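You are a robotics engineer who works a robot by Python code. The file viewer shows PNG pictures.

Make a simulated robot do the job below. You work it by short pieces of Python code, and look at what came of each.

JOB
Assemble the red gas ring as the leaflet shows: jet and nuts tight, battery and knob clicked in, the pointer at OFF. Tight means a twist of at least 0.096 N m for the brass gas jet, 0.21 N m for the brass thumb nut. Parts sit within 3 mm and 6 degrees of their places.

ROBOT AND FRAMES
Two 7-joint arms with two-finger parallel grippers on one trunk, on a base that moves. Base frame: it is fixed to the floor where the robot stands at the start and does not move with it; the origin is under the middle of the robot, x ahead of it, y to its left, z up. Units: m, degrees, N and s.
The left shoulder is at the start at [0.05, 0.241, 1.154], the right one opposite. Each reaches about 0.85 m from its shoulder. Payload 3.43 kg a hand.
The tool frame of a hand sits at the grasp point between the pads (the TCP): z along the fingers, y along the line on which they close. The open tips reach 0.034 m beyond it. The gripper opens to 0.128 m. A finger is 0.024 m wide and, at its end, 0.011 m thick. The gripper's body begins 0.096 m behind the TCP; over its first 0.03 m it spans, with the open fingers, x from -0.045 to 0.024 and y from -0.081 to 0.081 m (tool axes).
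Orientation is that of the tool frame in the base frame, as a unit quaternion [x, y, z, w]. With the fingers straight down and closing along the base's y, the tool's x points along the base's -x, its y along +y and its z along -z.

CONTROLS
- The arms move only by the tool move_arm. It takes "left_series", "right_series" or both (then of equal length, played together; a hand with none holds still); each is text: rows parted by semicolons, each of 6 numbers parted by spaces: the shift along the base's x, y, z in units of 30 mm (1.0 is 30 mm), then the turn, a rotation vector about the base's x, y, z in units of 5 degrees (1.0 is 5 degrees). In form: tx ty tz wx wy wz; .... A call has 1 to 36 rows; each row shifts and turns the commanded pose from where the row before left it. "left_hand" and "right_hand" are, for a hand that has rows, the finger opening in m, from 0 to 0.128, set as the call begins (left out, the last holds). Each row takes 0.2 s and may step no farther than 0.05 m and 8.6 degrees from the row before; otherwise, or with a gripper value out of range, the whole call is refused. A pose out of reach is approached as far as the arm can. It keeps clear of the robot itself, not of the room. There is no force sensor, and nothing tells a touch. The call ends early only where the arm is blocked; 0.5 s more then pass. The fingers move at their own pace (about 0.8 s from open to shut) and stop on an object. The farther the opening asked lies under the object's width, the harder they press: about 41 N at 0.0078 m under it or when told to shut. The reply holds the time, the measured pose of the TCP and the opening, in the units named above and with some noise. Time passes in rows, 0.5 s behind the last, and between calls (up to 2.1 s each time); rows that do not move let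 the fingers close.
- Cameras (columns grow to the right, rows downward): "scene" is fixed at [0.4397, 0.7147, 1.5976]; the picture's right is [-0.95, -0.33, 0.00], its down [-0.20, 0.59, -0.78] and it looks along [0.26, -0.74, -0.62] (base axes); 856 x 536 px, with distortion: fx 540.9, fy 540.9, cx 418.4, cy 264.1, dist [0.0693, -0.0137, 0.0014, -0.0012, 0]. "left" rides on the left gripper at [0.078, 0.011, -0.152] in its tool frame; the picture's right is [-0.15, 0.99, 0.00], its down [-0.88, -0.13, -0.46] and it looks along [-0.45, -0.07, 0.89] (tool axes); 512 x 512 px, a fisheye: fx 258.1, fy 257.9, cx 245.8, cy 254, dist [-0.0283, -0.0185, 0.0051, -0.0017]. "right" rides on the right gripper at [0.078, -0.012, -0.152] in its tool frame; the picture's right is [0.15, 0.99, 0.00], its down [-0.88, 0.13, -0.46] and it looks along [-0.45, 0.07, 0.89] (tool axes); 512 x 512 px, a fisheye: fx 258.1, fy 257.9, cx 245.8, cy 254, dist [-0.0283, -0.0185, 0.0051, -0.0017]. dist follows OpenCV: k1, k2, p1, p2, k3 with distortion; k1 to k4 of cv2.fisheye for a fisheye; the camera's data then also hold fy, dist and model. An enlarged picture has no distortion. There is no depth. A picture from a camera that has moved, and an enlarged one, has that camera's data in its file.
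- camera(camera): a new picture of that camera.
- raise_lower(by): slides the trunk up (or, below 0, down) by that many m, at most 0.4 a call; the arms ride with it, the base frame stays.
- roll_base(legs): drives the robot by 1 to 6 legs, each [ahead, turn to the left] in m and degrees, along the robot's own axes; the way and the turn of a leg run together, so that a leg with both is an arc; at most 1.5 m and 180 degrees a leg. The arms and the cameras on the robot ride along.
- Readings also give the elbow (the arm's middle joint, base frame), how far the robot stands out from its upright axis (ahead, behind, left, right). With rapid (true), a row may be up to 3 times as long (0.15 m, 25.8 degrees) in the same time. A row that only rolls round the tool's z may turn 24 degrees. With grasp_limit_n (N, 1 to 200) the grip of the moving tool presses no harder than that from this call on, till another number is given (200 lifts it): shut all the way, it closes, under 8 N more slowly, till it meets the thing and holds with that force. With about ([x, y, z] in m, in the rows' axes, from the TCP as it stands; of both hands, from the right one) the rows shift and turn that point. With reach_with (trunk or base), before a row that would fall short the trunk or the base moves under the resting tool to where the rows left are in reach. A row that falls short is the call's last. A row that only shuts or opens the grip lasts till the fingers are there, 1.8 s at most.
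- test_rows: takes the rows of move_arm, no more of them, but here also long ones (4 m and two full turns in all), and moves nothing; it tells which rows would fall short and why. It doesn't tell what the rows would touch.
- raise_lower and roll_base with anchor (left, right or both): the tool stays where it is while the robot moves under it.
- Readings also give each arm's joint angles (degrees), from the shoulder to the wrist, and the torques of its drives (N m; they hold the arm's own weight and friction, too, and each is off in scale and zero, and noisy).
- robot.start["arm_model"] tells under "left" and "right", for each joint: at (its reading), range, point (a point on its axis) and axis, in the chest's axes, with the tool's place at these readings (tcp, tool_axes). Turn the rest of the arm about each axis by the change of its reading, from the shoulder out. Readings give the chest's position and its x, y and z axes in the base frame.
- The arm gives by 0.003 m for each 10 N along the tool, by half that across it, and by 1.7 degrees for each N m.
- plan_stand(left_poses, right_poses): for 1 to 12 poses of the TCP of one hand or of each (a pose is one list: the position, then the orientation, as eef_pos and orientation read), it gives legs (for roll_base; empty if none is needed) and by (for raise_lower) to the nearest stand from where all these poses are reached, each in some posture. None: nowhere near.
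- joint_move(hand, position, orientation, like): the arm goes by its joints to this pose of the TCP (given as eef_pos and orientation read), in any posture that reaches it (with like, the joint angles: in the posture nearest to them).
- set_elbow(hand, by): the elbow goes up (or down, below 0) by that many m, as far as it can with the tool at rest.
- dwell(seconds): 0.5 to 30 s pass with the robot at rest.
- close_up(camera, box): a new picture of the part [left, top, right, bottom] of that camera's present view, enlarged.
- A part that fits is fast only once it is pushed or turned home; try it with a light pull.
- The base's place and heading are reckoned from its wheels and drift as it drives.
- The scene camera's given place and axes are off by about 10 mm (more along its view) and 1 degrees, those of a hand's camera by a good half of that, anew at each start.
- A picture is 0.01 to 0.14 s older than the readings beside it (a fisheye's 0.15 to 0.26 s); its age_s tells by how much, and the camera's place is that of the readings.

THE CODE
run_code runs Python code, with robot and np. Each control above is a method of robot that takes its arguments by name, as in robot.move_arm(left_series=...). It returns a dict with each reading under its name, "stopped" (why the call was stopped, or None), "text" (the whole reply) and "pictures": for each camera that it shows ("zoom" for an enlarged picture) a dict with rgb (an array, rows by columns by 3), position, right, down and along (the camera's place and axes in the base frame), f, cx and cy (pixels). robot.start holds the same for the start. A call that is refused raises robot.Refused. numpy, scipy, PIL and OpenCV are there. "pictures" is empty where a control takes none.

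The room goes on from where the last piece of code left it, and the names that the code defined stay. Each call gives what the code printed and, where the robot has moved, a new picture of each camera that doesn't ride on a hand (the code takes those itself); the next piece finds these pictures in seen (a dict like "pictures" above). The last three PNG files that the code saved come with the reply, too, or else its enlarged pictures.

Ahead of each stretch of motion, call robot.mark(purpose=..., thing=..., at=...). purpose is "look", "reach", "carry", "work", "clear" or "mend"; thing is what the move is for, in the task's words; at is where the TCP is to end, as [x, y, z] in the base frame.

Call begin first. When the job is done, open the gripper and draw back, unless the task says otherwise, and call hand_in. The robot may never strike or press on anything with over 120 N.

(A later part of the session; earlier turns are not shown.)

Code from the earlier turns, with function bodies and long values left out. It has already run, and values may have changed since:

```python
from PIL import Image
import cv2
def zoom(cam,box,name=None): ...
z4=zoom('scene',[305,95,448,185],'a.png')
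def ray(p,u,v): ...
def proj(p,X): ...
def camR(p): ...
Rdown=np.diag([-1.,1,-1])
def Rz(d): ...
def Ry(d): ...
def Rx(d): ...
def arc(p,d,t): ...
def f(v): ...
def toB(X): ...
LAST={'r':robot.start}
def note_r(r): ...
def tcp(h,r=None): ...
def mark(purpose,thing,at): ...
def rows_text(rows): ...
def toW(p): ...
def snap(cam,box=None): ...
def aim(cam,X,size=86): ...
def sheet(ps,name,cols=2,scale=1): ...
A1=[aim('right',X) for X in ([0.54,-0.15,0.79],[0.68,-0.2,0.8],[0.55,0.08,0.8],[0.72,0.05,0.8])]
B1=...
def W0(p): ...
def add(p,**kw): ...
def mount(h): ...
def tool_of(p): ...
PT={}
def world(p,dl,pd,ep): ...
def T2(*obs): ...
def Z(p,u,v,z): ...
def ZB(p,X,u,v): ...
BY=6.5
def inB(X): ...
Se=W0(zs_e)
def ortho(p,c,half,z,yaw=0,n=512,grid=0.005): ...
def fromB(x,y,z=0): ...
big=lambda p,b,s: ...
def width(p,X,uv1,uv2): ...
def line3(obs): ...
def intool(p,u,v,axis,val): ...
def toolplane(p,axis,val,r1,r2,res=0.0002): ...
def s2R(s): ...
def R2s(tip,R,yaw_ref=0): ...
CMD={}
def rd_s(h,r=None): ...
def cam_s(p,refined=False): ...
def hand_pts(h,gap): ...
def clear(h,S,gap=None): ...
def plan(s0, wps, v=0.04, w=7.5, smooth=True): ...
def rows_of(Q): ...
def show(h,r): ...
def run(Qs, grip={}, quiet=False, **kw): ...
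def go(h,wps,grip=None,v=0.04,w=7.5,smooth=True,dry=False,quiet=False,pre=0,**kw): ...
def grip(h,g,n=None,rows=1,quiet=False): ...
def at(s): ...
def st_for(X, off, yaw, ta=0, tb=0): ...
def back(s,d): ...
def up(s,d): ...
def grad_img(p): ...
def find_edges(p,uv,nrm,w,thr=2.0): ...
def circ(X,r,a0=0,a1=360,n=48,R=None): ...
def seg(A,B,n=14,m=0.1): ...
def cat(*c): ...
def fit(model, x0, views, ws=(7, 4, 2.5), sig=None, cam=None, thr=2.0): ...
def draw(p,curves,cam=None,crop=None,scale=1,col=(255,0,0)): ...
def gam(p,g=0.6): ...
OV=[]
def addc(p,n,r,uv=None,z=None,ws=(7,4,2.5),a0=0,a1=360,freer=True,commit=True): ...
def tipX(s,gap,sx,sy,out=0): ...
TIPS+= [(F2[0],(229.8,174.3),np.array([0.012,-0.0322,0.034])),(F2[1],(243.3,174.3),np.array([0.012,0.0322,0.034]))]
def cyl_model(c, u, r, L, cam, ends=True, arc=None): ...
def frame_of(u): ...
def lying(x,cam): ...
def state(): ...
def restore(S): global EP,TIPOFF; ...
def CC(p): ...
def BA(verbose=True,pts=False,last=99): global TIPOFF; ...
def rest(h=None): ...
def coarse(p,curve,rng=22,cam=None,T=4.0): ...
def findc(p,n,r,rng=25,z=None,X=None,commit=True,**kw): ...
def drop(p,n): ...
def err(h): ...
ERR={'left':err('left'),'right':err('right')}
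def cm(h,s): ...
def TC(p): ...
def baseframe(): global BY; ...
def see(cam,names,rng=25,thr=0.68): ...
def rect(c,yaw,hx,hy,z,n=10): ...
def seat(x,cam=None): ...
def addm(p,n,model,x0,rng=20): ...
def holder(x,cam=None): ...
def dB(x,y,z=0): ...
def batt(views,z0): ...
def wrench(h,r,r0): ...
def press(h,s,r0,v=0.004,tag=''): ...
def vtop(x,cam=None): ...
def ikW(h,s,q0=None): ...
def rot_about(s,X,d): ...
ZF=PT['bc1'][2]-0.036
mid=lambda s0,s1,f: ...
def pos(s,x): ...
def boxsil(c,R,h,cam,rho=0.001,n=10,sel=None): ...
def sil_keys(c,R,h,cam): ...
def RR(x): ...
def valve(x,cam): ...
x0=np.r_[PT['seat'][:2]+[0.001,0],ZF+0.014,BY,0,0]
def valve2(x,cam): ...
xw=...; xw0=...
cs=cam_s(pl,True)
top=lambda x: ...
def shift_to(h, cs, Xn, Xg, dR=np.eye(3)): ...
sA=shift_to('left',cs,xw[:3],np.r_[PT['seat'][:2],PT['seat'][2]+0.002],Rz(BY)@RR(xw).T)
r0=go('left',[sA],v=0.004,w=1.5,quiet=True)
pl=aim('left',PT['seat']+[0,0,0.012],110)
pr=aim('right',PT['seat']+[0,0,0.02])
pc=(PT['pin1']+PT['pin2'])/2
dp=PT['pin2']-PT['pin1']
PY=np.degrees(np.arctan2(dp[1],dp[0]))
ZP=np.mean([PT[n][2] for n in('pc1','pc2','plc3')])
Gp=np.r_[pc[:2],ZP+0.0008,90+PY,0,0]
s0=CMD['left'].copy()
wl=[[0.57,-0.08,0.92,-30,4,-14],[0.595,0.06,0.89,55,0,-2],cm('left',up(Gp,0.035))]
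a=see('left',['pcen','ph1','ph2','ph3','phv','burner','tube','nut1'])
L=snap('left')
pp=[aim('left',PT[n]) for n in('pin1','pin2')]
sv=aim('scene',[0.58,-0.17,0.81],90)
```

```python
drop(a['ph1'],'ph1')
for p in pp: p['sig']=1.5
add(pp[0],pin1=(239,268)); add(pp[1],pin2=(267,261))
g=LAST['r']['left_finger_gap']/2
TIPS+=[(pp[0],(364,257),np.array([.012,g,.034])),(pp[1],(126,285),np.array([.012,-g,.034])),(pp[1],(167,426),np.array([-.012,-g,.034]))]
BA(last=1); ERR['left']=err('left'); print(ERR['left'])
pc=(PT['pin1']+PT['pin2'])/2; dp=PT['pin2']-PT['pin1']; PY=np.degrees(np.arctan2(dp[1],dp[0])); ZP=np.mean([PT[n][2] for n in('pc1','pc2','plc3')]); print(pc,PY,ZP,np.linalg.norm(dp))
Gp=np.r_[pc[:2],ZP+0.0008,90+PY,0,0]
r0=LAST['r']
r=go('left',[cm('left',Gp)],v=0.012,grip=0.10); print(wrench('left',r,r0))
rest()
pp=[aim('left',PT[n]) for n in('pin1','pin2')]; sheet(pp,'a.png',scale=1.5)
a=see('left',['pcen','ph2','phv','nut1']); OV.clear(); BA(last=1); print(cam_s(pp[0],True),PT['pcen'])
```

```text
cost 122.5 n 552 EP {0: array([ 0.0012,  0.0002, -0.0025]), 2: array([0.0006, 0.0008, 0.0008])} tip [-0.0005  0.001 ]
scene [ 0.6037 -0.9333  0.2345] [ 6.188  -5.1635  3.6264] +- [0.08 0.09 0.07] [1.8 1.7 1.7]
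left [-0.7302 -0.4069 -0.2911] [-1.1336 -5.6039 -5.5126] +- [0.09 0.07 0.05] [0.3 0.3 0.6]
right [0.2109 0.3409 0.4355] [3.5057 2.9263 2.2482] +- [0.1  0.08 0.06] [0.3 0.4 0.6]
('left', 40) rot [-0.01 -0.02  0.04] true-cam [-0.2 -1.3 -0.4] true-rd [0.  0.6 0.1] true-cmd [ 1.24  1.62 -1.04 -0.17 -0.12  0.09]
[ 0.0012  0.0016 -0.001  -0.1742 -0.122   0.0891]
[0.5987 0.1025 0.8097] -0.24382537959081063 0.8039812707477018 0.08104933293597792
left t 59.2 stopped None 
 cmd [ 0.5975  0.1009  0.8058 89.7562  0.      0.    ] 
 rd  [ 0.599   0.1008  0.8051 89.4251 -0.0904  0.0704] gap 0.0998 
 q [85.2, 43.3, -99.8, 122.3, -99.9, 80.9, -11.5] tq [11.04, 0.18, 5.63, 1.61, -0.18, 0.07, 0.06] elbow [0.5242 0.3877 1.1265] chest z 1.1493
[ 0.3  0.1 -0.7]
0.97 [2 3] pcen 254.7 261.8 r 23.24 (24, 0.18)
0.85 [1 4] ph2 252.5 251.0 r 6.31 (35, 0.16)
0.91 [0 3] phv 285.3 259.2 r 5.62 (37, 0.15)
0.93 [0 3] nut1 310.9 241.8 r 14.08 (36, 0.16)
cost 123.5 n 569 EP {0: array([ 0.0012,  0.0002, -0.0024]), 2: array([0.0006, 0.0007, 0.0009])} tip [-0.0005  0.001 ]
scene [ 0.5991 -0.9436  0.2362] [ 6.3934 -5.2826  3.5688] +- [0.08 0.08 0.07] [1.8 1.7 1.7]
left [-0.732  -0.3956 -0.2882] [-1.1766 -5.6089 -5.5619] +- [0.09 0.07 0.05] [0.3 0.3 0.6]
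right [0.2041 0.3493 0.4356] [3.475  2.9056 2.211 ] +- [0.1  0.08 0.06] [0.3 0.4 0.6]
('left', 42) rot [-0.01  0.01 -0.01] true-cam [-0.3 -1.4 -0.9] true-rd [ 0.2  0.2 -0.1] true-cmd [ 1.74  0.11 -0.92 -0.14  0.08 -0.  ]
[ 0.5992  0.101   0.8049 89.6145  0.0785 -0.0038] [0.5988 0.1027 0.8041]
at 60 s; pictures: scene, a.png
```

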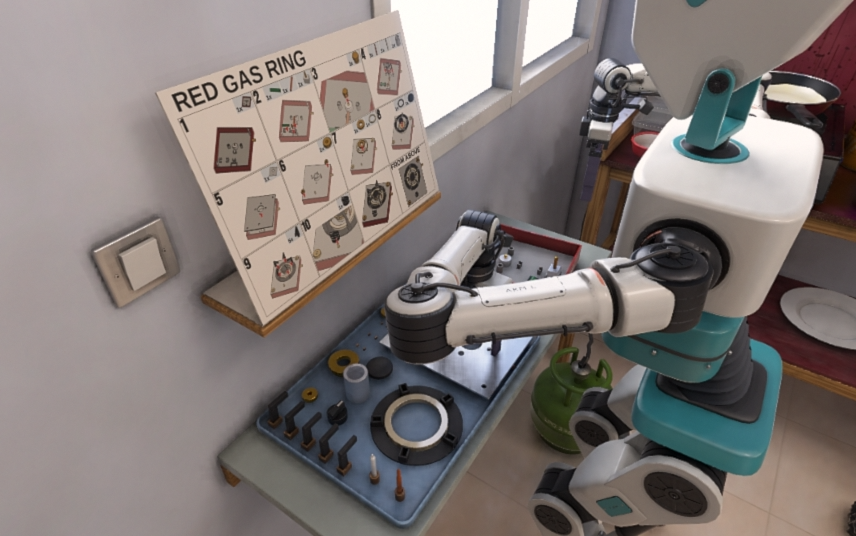

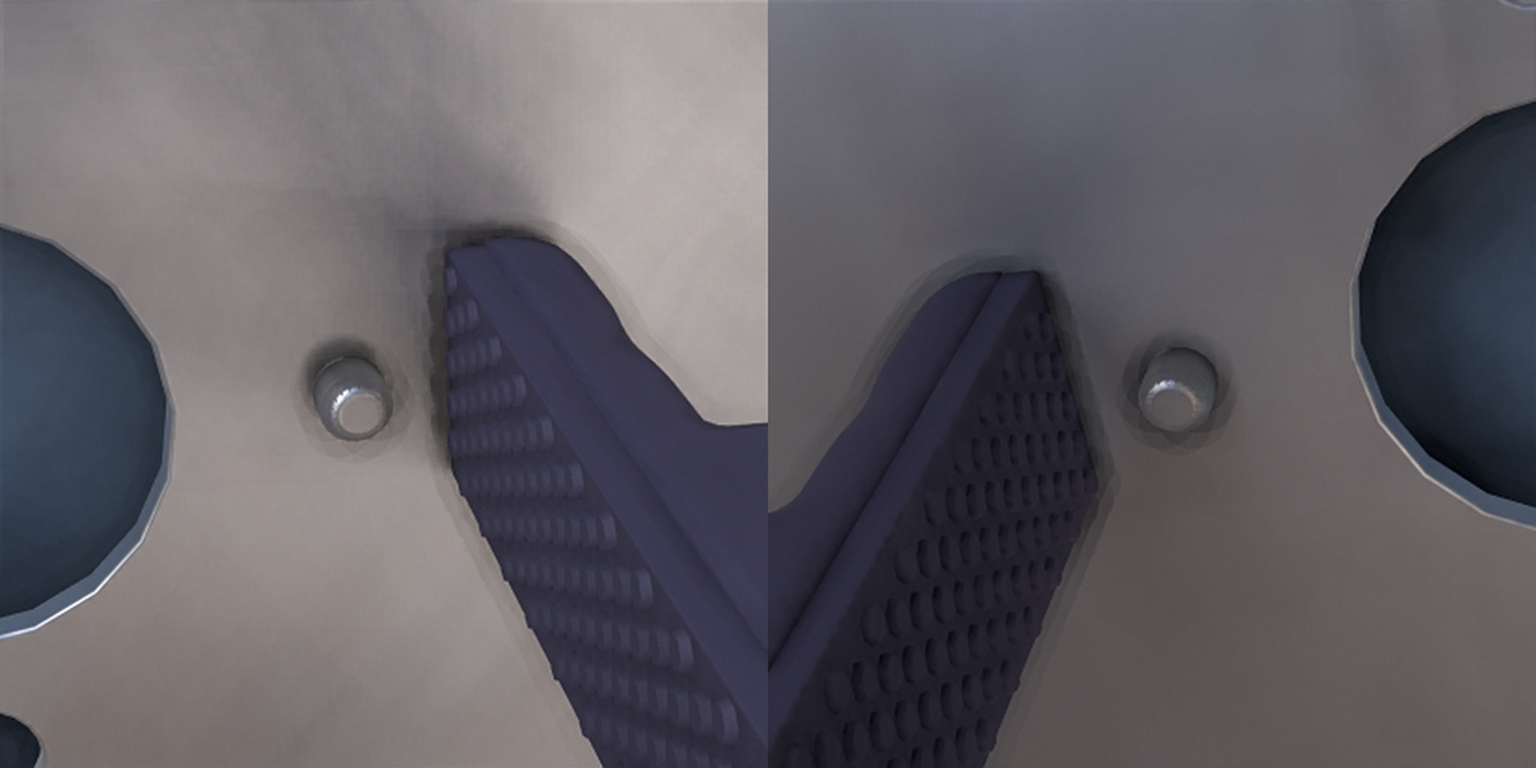

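```python
r0=LAST['r']
press('left',CMD['left']+[0,0.0008,-0.0006,0,0,0],r0)
r0=grip('left',0.0,n=41); rest()
GP=CMD['left'].copy(); GPrd=rd_s('left')
pp0=[aim('left',PT[n]) for n in('pin1','pin2')]
mark('carry','top plate, lifted off the gas pipe',at(up(GP,0.06)+[0,0.22,0,0,0,0]))
press('left',up(GP,0.008),r0,v=0.003); rest()
pp1=[aim('left',PT[n]+[0,0,0.007]) for n in('pin1','pin2')]
def plate(x,cam=None):
    R=RR(x); F=lambda u,v:x[:3]+R@np.array([u,v,0])/1000
    return cat(circ(F(0,0),.0231,R=R),circ(F(0,38),.0061,n=20,R=R),circ(F(0,-38),.0061,n=20,R=R),circ(F(118,0),.0056,n=20,R=R),circ(F(-77,85),.0046,n=20,R=R),circ(F(133,-85),.0046,n=20,R=R),
               seg(F(-97,-104.6),F(153,-104.6),30),seg(F(-97,-104.6),F(-97,104.6),20),seg(F(153,-104.6),F(153,104.6),20))
def plate_views(h,c,yaw):
    return [aim(h,np.array(c)+Rz(yaw)@np.array([u,v,0])/1000,sz) for u,v,sz in((0,0,110),(118,0,86),(-77,85,86),(133,-85,86),(-70,-90,100))]
def plate_in_hand(h,x0=None):
    s=rd_s(h); V=plate_views(h,s[:3],s[3]+PYAW)
    x0=np.array([0,0,0.0005,0,0,0]) if x0 is None else x0
    Rt=lambda:Rdown.T@Rz(PYAW)
    def cam(p):
        q=TC(p); M=Rt().T
        for k in('position','right','down','along'): q[k]=M@q[k]
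        return q
    x=fit(plate,x0,V,ws=(12,6,3,2),cam=cam,sig=[.005]*3+[5]*3); print('plate in hand',x*[1000,1000,1000,1,1,1],fit.info); return x,V,cam
PYAW=-90
xp,V,cm_=plate_in_hand('left')
sheet([draw(p,plate(xp),cam=cm_) for p in V]+[snap('left')],'a.png',cols=3); sheet(pp0+pp1,'b.png')
```

```text
cmd z 0.8052 rd-cmd [ 1.5  0.3 -0.1 -0.3 -0.1 -0.1] F [-0.1 -0.1  0.7] gap 0.0998 t7 0.0 None
left t 61.4 stopped None 
 cmd [ 0.5975  0.1017  0.8052 89.7562  0.      0.    ] 
 rd  [ 0.5989  0.1021  0.8052 89.5857 -0.0905  0.0703] gap 0.087 
 q [85.2, 43.6, -99.7, 122.3, -99.9, 80.9, -11.7] tq [10.88, -0.65, 5.11, 1.38, -0.05, -0.06, 0.04] elbow [0.5205 0.3909 1.127 ] chest z 1.1493
 cmd z 0.8132 rd-cmd [ 0.9  1.2 -0.4 -0.  -0.3 -0. ] F [-0.2  0.8  6.6] gap 0.087 t7 -0.03 None
plate in hand [-0.0094 -0.2363  0.1569  0.1234  0.1325  0.2069] (121, 0.25)
at 63 s; pictures: scene, a.png, b.png
```

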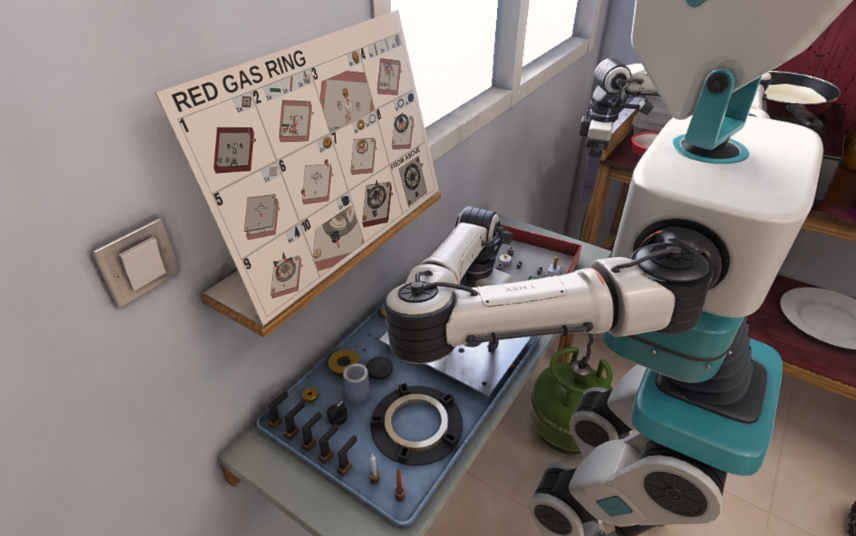

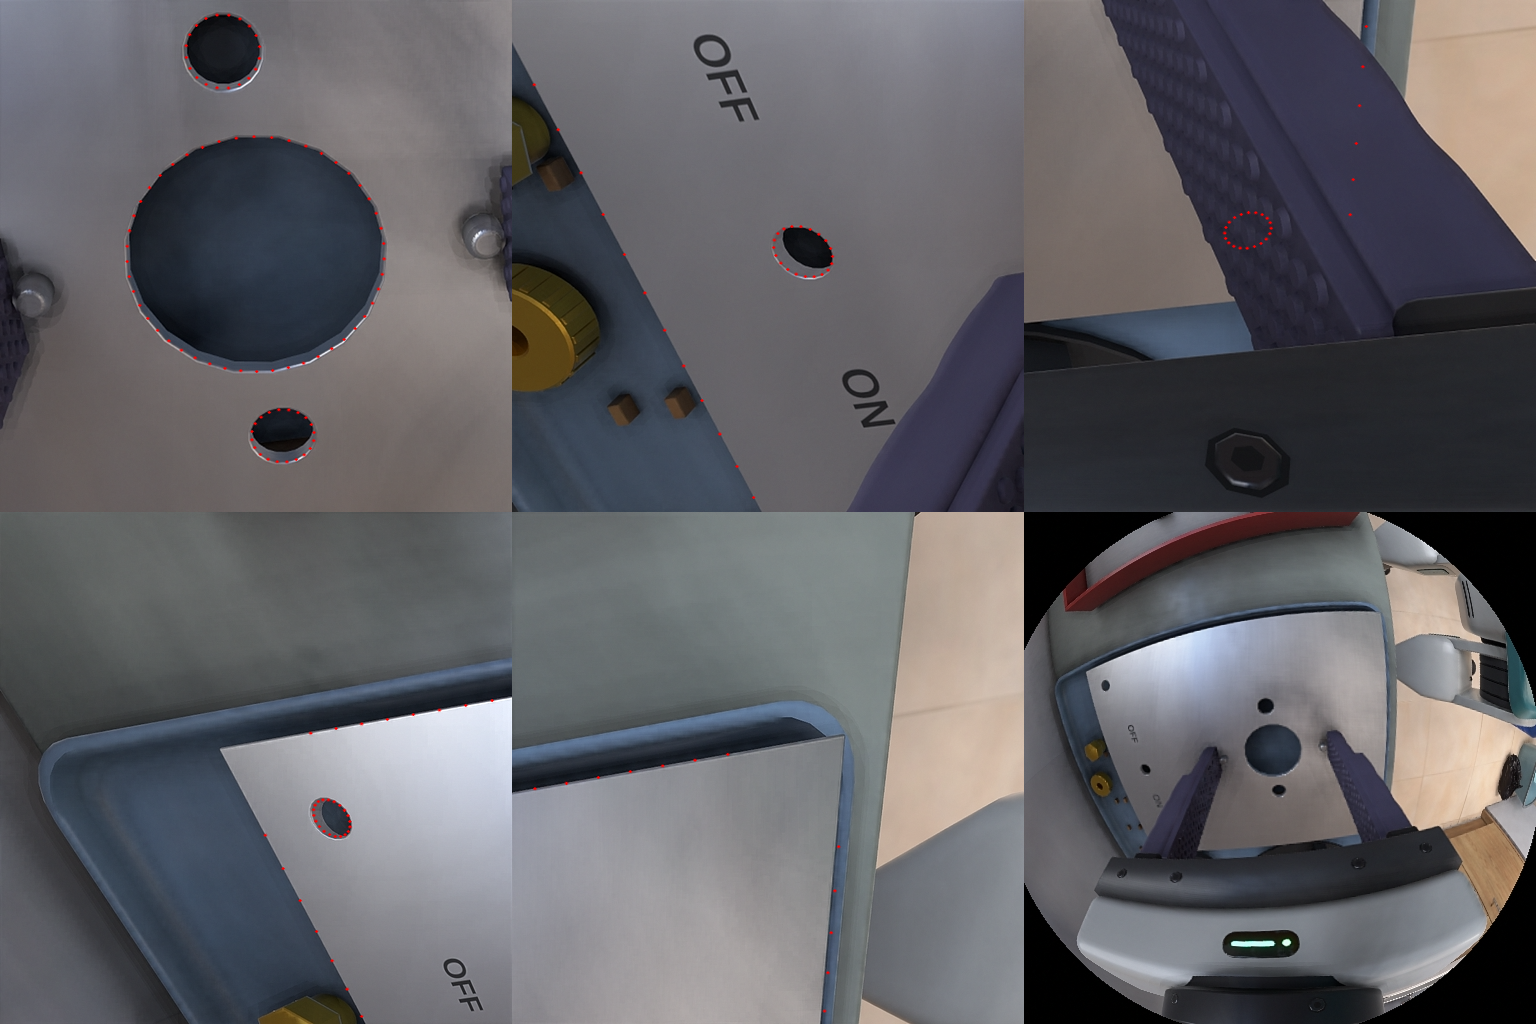

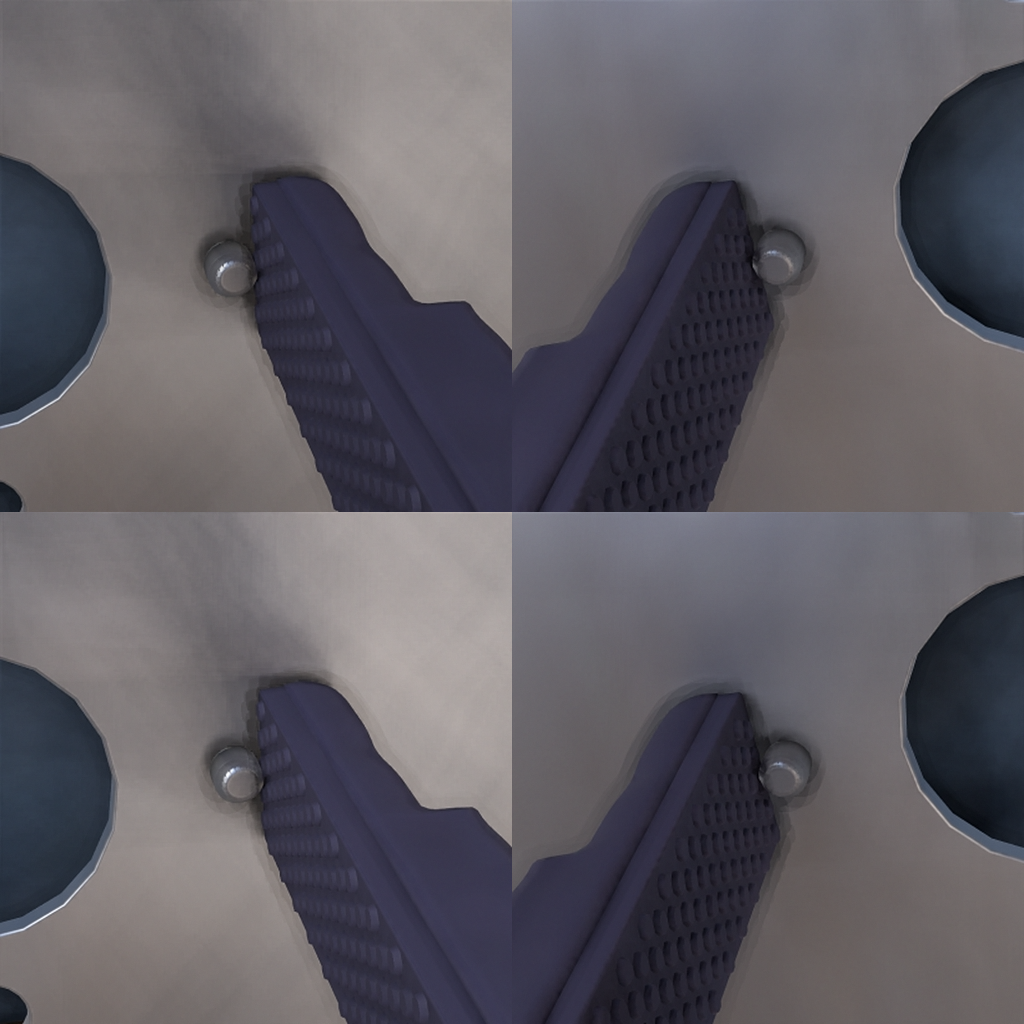

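```python
note_r(robot.dwell(seconds=3))
xp2,V,cm_=plate_in_hand('left',xp)
if abs(xp2[2]-xp[2])<0.00025:
    wl=[(up(GP,0.055)+[0,0.01,0,0,0,0],0.015),(up(GP,0.075)+[0,0.07,0,0,0,0],0.025),(up(GP,0.075)+[0,0.23,0,0,0,0],0.025)]
    Q=go('left',wl,dry=True)
    r=go('left',wl); rest()
    xp3,V,cm_=plate_in_hand('left',xp2)
    L=snap('left'); pl=aim('left',[0.55,0.10,0.79],130); pr=aim('right',[0.55,0.10,0.79],70); sv=aim('scene',[0.58,0.1,0.79],120)
    sheet([L,pl,pr],'a.png',cols=3); sheet([sv],'b.png',cols=1)
```

```text
plate in hand [ 0.0192 -0.219   0.0704  0.1088  0.1137  0.1881] (116, 0.24)
rows 15 clear {'table': 34} every row is in reach
left t 69.8 stopped None 
 cmd [ 0.5975  0.3317  0.8802 89.7562  0.      0.    ] 
 rd  [ 0.598   0.3327  0.879  89.5857 -0.1809  0.1406] gap 0.087 
 q [91.6, 82.4, -92.0, 119.1, -90.1, 89.8, -54.9] tq [9.54, -1.35, 7.03, 0.26, -0.13, 0.12, 0.03] elbow [0.3434 0.4915 1.1519] chest z 1.1519
plate in hand [ 0.3787  0.0862 -0.6879  0.1413  0.096   0.0544] (111, 0.24)
at 70 s; pictures: scene, a.png, b.png
```

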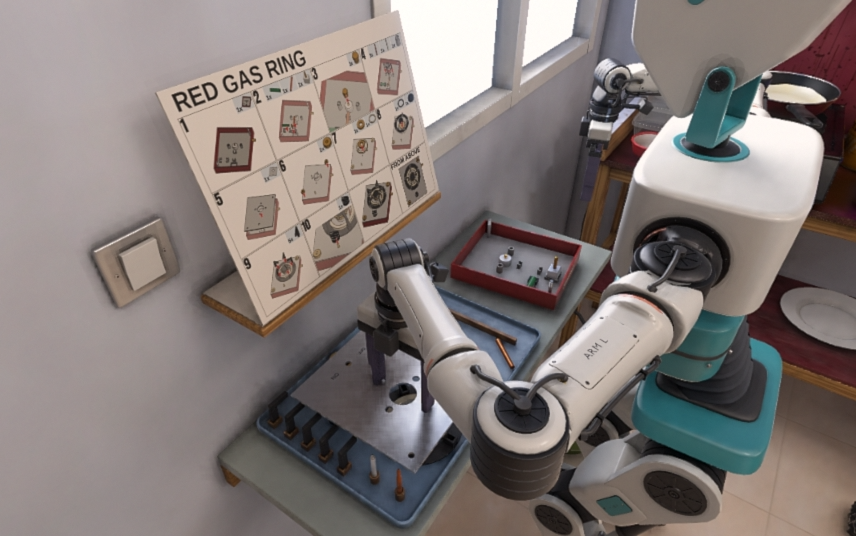

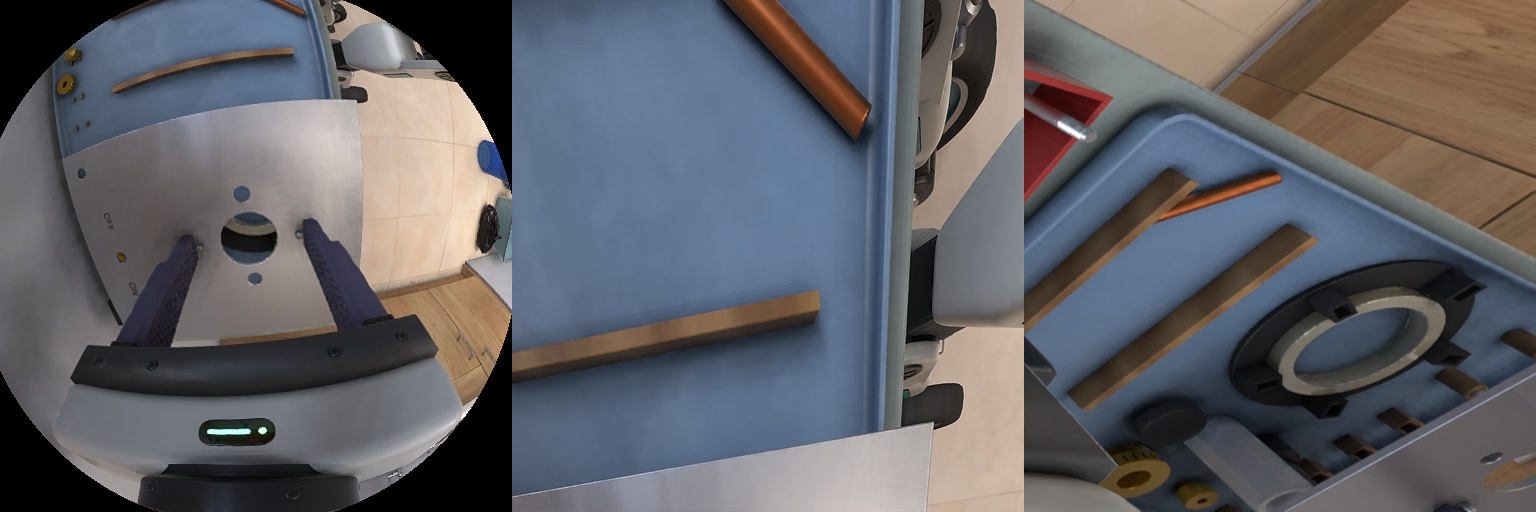

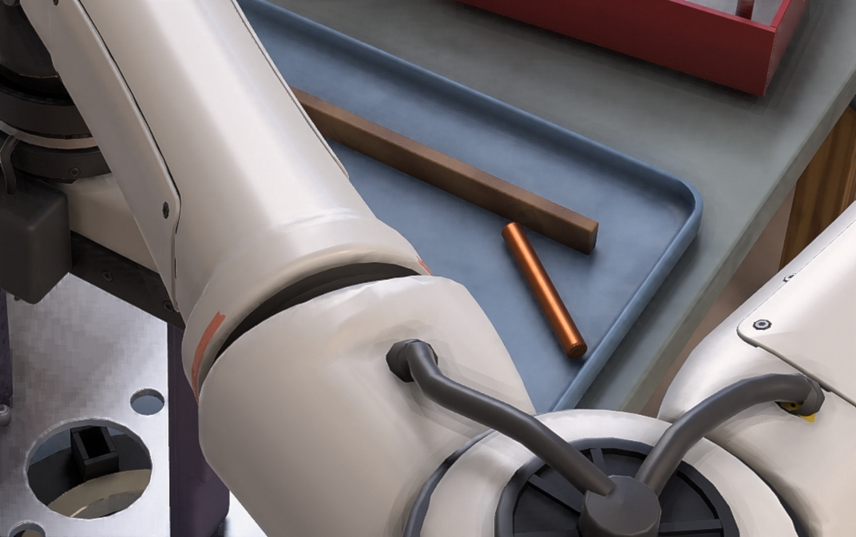

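```python
def retake(p):
    # same pinhole view of the same hand camera, by resampling a fresh enlargement
    c=np.array(p['position'])+ray(p,256,256)[1]; 
    full=dict(p); d=camR(p).T@ray(p,256,256)[1]
    f=snap(p['cam']); u,v=proj(f,f['position']+camR(f)@d)[0]; q=snap(p['cam'],[u-43,v-43,u+43,v+43])
    k=q['f']/p['f']; M=np.array([[k,0,q['cx']-k*p['cx']],[0,k,q['cy']-k*p['cy']]])
    return cv2.warpAffine(np.ascontiguousarray(q['rgb']),M,(512,512),flags=cv2.INTER_CUBIC|cv2.WARP_INVERSE_MAP)
now=[retake(p) for p in pp1]
sheet([cv2.resize(i[160:360,160:360],(400,400),interpolation=cv2.INTER_CUBIC) for i in [pp1[0]['rgb'],now[0],pp1[1]['rgb'],now[1]]],'a.png',cols=4)
ZT=0.7845
e1=Z(sv,575,349,ZT+0.005); e2=Z(sv,511,230,ZT+0.005); print(e1,e2,np.linalg.norm(e1-e2))
d=e2-e1
xpipe=fit(lying,np.r_[(e1+e2)/2,np.arctan2(d[1],d[0]),0.005,np.linalg.norm(d)],[sv,pr,pl],ws=(10,5,2.5),sig=[.005,.005,.003,.1,.001,.005]); print(xpipe,np.degrees(xpipe[3]),fit.info)
print('batten',Z(sv,596,221,0.801),Z(sv,588,232,0.801),Z(sv,300,104,0.801),Z(pl,307,292,0.801),Z(pl,20,370,0.801),'rim',Z(sv,600,352,0.795))
sheet([draw(p,lying(xpipe,CC(p)),crop=c) for p,c in((sv,220),(pr,200),(pl,400))],'b.png',cols=3)
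```

```text
[0.5044 0.1052 0.7895] [0.5615 0.0564 0.7895] 0.0750863960195041
[ 0.5329  0.0811  0.7892 -0.7025  0.0049  0.0765] -40.24745070678432 (83, 0.15)
batten [0.5273 0.0404 0.801 ] [0.5272 0.0487 0.801 ] [0.6812 0.0481 0.801 ] [0.5274 0.1611 0.801 ] [0.6776 0.1675 0.801 ] rim [0.4928 0.1054 0.795 ]
at 70 s; pictures: a.png, b.png
```

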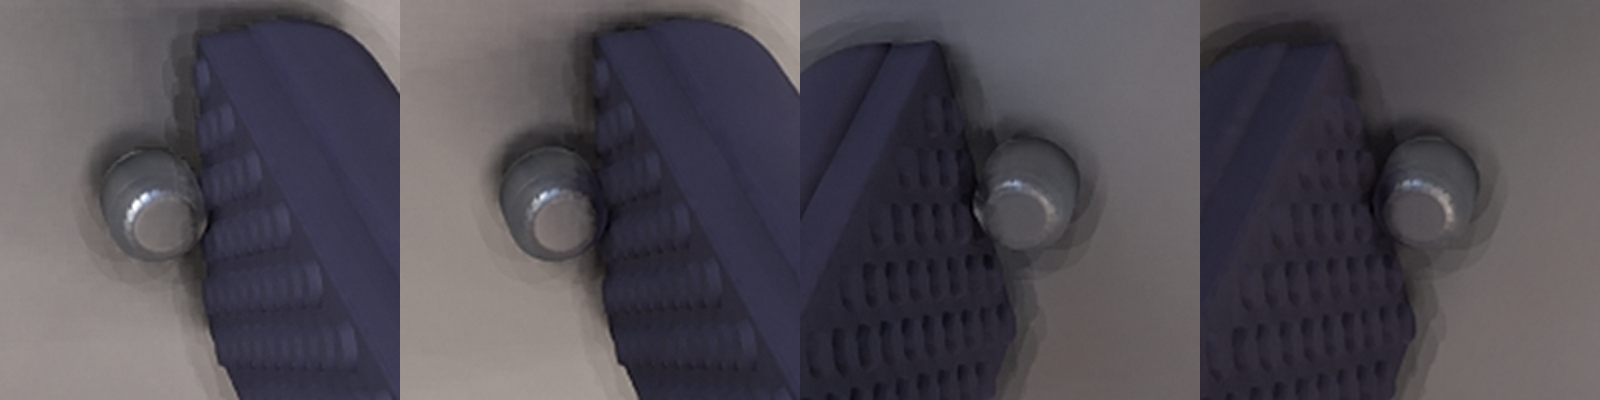

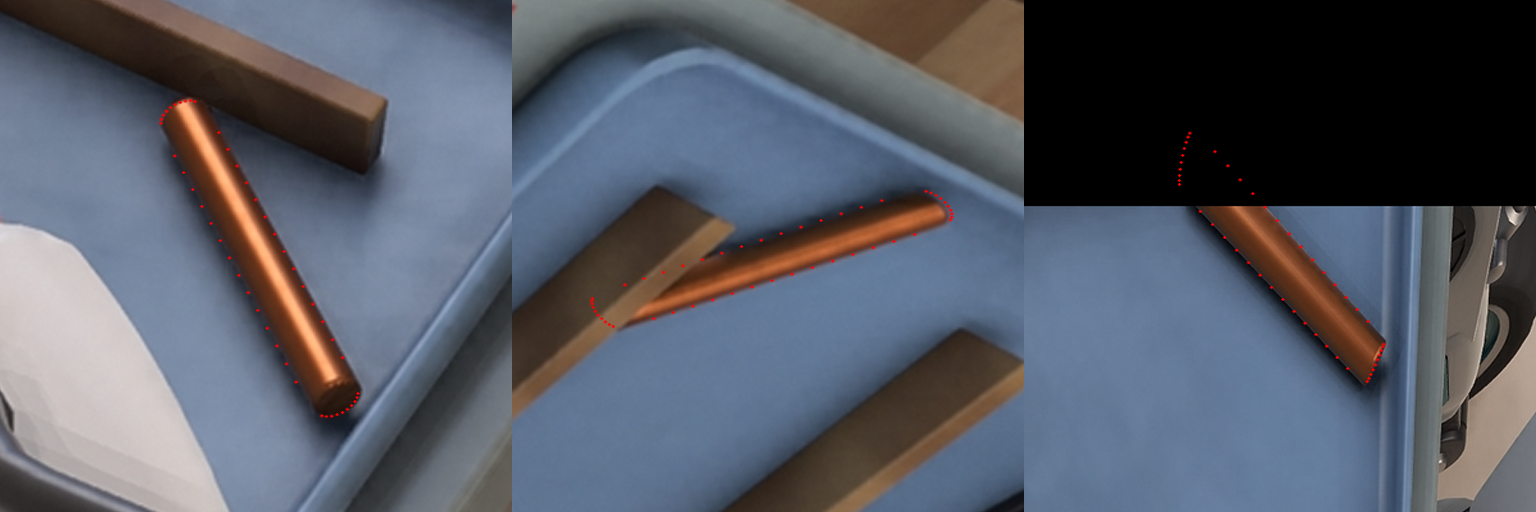

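```python
PIPEY=np.degrees(xpipe[3])
Gq=np.r_[xpipe[:2],xpipe[2]-0.0035,PIPEY,0,0]
wr=[[0.56,-0.25,0.925,0,0,0],[0.54,0.0,0.89,-30,0,0],up(Gq,0.035)]
Q=go('right',wr+[Gq],dry=True,grip=0.02); print(ikW('right',Gq))
```

```text
rows 17 clear {'table': 6} every row is in reach
(array([  75,  -11,  -95,   91, -105,   88,  -36]), np.float64(0.0), array([ 0.59, -0.21,  1.07]))
at 70 s; pictures: scene
```

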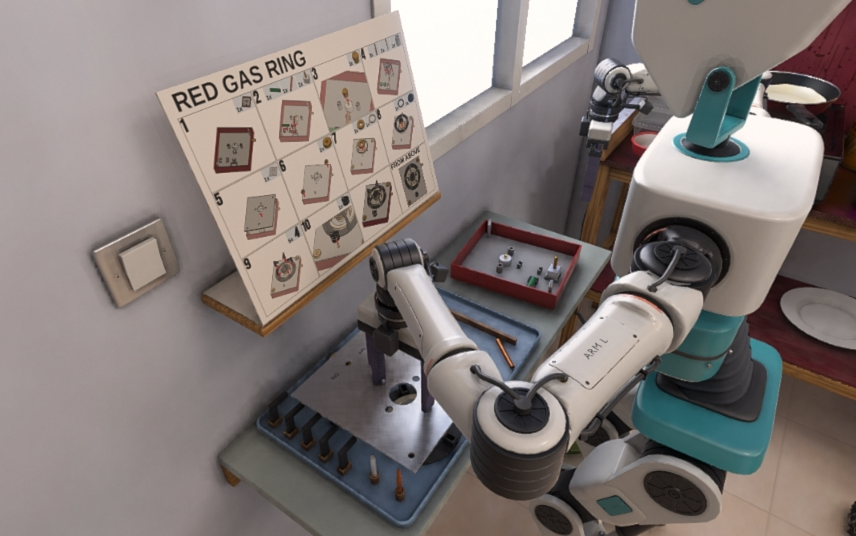

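```python
mark('reach','gas pipe',at(Gq))
r=go('right',wr,grip=0.02); rest()
b=see('right',['nut1','stud1','sock1','stub']); OV.clear()
pr=aim('right',xpipe[:3],120); R_=snap('right'); sv=aim('scene',xpipe[:3]+[0,0,0.02],90)
x1=fit(lying,xpipe,[pr],ws=(12,6,2.5),sig=[.005,.005,1e-5,.1,.001,.005]); print(x1,np.degrees(x1[3]),fit.info, cam_s(pr,True))
sheet([R_,draw(pr,lying(x1,CC(pr)))],'a.png',scale=1.5); sheet([sv],'b.png',cols=1)
```

```text
right t 74.0 stopped None 
 cmd [  0.5329   0.0811   0.8207 -40.2475   0.       0.    ] 
 rd  [  0.5325   0.0822   0.8204 -40.0699   0.1118  -0.0252] gap 0.0197 
 q [80.7, -11.0, -93.4, 93.0, -99.3, 88.9, -34.4] tq [10.63, -0.54, 6.26, 0.74, -0.22, -0.01, -0.09] elbow [ 0.5954 -0.2126  1.1019] chest z 1.151
nut1 not seen 0.04
stud1 not seen 0.13
sock1 not seen 0.17
stub not seen 0.04
[ 0.5325  0.0801  0.7892 -0.7023  0.0047  0.0752] -40.239113643075314 (45, 0.17) [  0.5324   0.0816   0.8205 -39.9728   0.1278   0.0084]
at 74 s; pictures: scene, a.png, b.png
```

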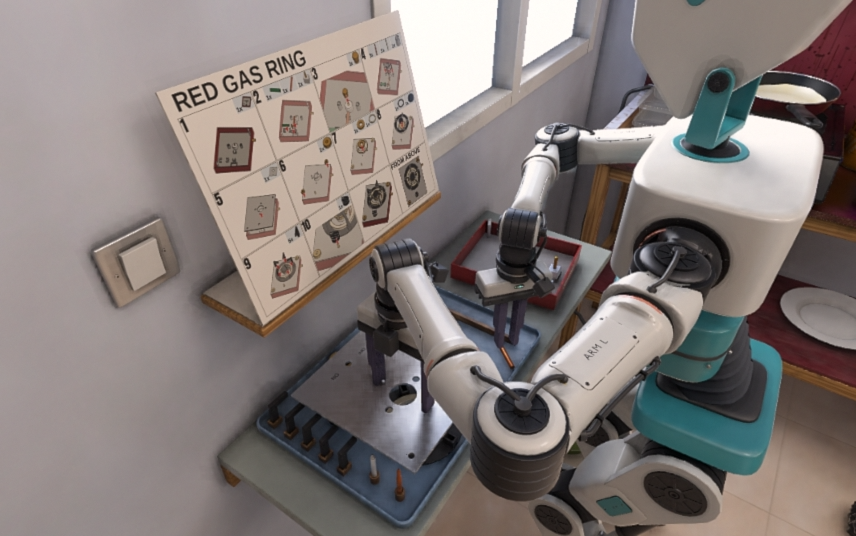

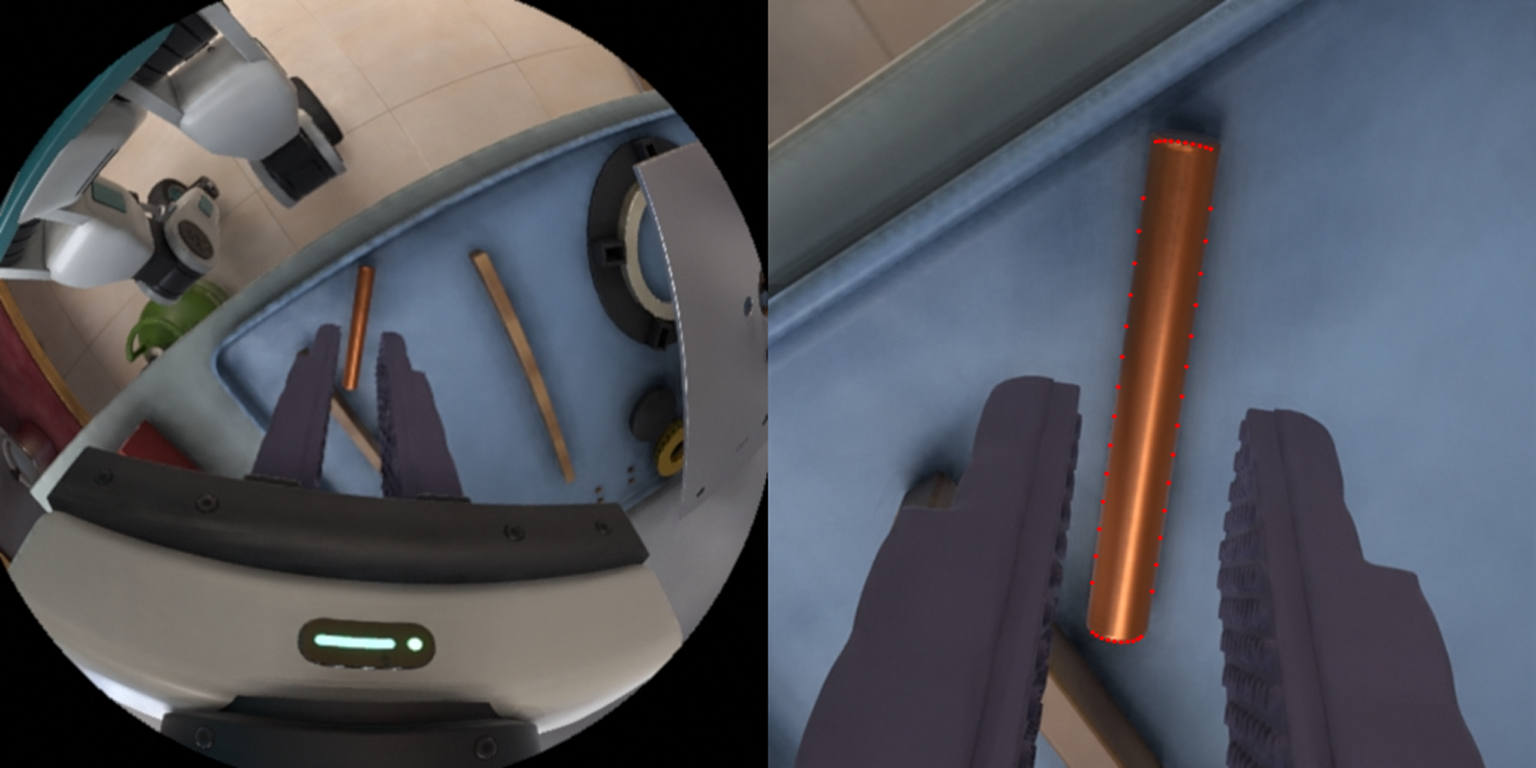

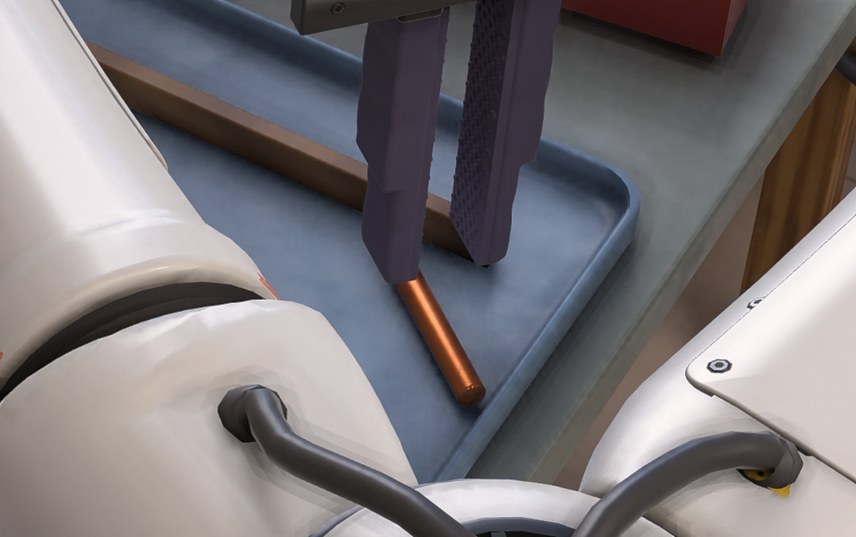

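```python
g=LAST['r']['right_finger_gap']/2
TIPS+=[(pr,(208,257.3),np.array([.012,-g,.034])),(pr,(320,272.7),np.array([.012,g,.034]))]
ERR['right']=err('right'); print(ERR['right'])
Gq=np.r_[x1[:2],x1[2]-0.0033,np.degrees(x1[3]),0,0]
r0=LAST['r']
r=go('right',[cm('right',Gq)],v=0.012,quiet=True); print(wrench('right',r,r0),rd_s('right'))
r=grip('right',0.0,n=20)
def saddle(x,cam=None):
    F=lambda u,v:np.r_[(Rz(BY)@np.array([u,v,0]))[:2]+x[:2],x[2]]; o=[]
    for s in(-1,1): o.append(rect(F(0,s*x[3]),BY,.004,.0015,x[2],4))
    return cat(*o)
SAD=[]
for xx,views in((-38,[A1[1],Se,B1[7]]),(-83,[A1[0],Se,B1[7]])):
    x0=np.r_[fromB(xx,0,ZF+0.015),0.007]
    x=fit(saddle,x0,views,ws=(6,3,2),sig=[.003,.003,.002,.001]); SAD.append(x); print(inB(x[:3]),x[3],fit.info)
    OV+= [draw(p,saddle(x),crop=90) for p in views]
sheet(OV,'a.png',cols=3); OV.clear()
Image.fromarray(np.vstack([np.hstack([big(z4,(60,0,380,230),2.4)[:550,:760],big(zp_:=zoom('scene',[320,70,392,115]),(0,0,856,537),1)[:537,:760].repeat(1,0).copy() if False else np.zeros((550,1,3),np.uint8)])])).save('b.png')
```

```text
[-0.0004  0.0005 -0.0002  0.2747  0.1278  0.0084]
[-0.2  0.4 -1.1] [  0.5334   0.0793   0.7878 -40.0699   0.1118  -0.0252]
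right t 76.7 stopped None 
 cmd [  0.5329   0.0796   0.786  -40.2391   0.       0.    ] 
 rd  [  0.5332   0.0794   0.7876 -40.4807   0.1117  -0.0256] gap 0.0088 
 q [77.7, -10.8, -97.2, 91.7, -102.3, 85.6, -34.7] tq [10.61, -1.89, 5.97, 1.19, -0.12, 0.02, -0.15] elbow [ 0.5896 -0.2141  1.0838] chest z 1.151
[-37.9  -0.1 808.1] 0.0069402506493386595 (42, 0.36)
[-84.   -0.  807.1] 0.006979539902379242 (34, 0.25)
at 77 s; pictures: scene, a.png, b.png
```

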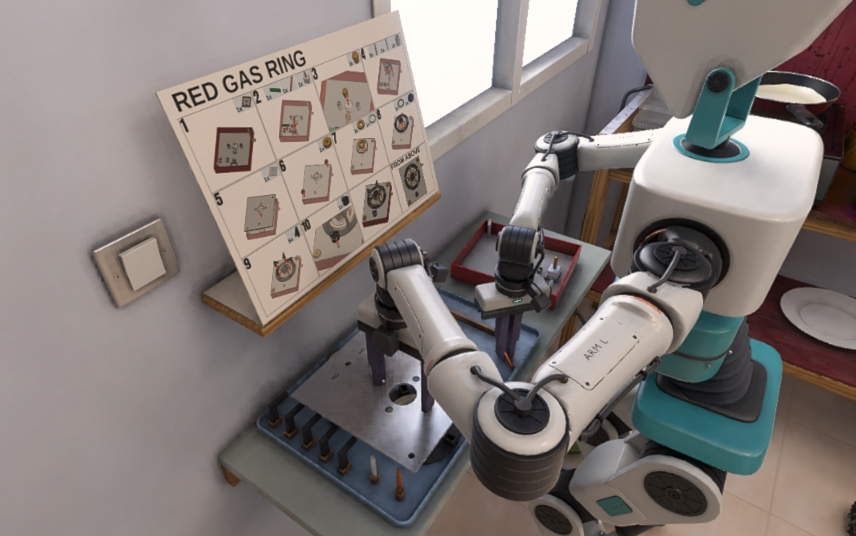

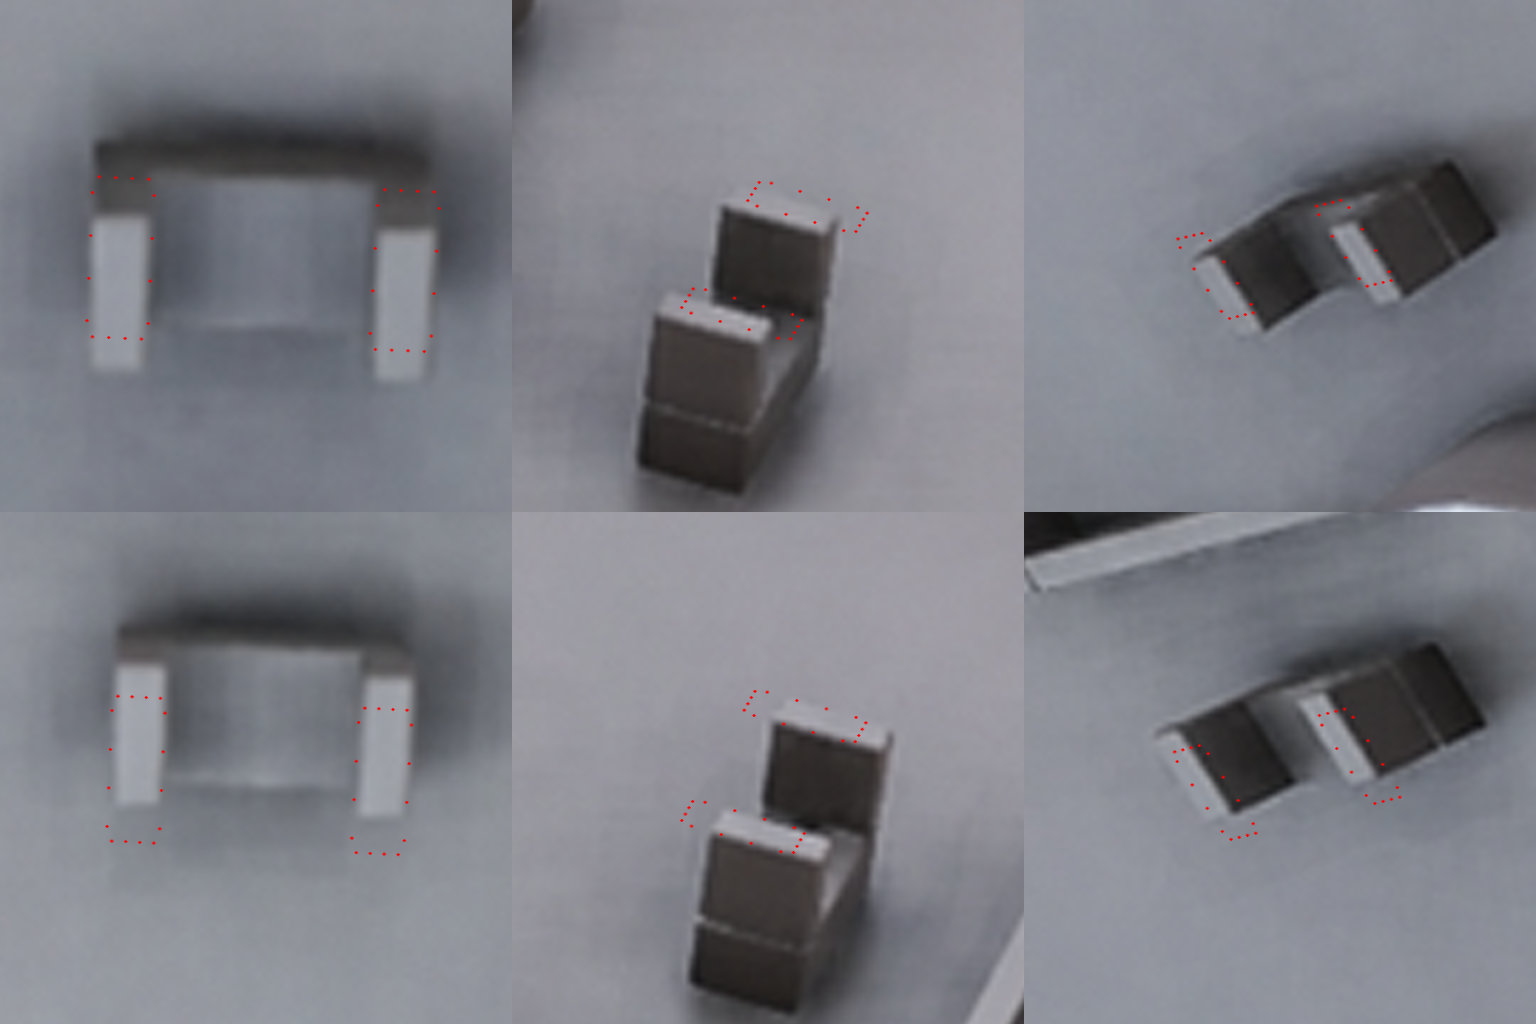

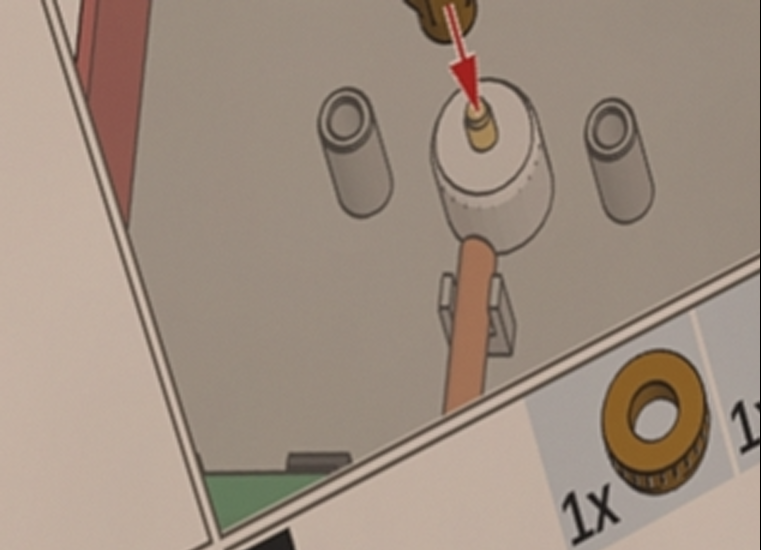

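```python
ZF=PT['bc1'][2]-0.036
Pq=np.r_[fromB(-61,0,ZF+0.006+0.005-0.002),BY,0,0]
wr=[(up(CMD['right'],0.03),0.015),[0.545,0.03,0.875,-32,0,0],[0.595,-0.15,0.885,2,0,0],(cm('right',up(Pq,0.05)),0.03),(cm('right',up(Pq,0.016)),0.02)]
Qr=go('right',wr,dry=True)
wl=[(up(GP,0.075)+[0,0.07,0,0,0,0],0.025),(up(GP,0.055)+[0,0.01,0,0,0,0],0.025),(up(GP,0.02),0.015),(up(GP,0.004),0.008)]
Ql=plan(CMD['left'],wl); Ql=np.vstack([Ql[:1]]*4+[Ql])
mark('carry','gas pipe',at(Pq))
r=run({'right':Qr,'left':Ql})
mark('carry','top plate, back onto its battens',at(GP))
r0=LAST['r']; press('left',up(GP,-0.0005),r0,v=0.002)
grip('left',0.10,quiet=True); rest()
b=see('right',['stud1','sock1','sock2','stub','stud2']); sheet(OV,'b.png',cols=5); OV.clear()
pr=aim('right',Pq[:3]+[0,0,0.01],130); pl=aim('left',Pq[:3]+[0,0,0.01]); sv=aim('scene',Pq[:3],70)
sheet([pr,pl],'a.png',scale=1.5); sheet([sv],'c.png',cols=1)
```

```text
rows 15 clear {'table': 7} every row is in reach
right t 80.9 stopped None 
 cmd [ 0.6059 -0.1889  0.8191  6.609   0.      0.    ] 
 rd  [ 0.6073 -0.1893  0.8197  6.096   0.0207 -0.1127] gap 0.0088 
 q [82.2, 41.4, -92.7, 122.0, -99.3, 86.6, -104.0] tq [11.02, 0.85, 5.78, 0.72, -0.15, 0.04, -0.06] elbow [ 0.5465 -0.4826  1.1124] chest z 1.1448
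left t 80.9 stopped None 
 cmd [ 0.5975  0.1017  0.8092 89.7562  0.      0.    ] 
 rd  [ 0.5998  0.1026  0.8072 89.8372 -0.1607 -0.0205] gap 0.087 
 q [86.1, 43.7, -99.4, 122.7, -98.9, 81.4, -11.5] tq [12.5, -0.88, 6.78, 2.19, -0.23, -0.02, 0.0] elbow [0.5225 0.3872 1.1249] chest z 1.1448
 cmd z 0.8047 rd-cmd [-0.1  1.3  0.4  0.1 -0.2 -0. ] F [ 0.8 -0.1 -4.3] gap 0.087 t7 0.22 None
0.99 [1 4] stud1 198.8 305.7 r 3.01 (44, 0.06)
sock1 not seen 0.05
sock2 not seen 0.59
0.9 [0 2] stub 262.6 248.5 r 2.95 (46, 0.08)
stud2 not seen 0.17
at 83 s; pictures: scene, b.png, a.png, c.png
```

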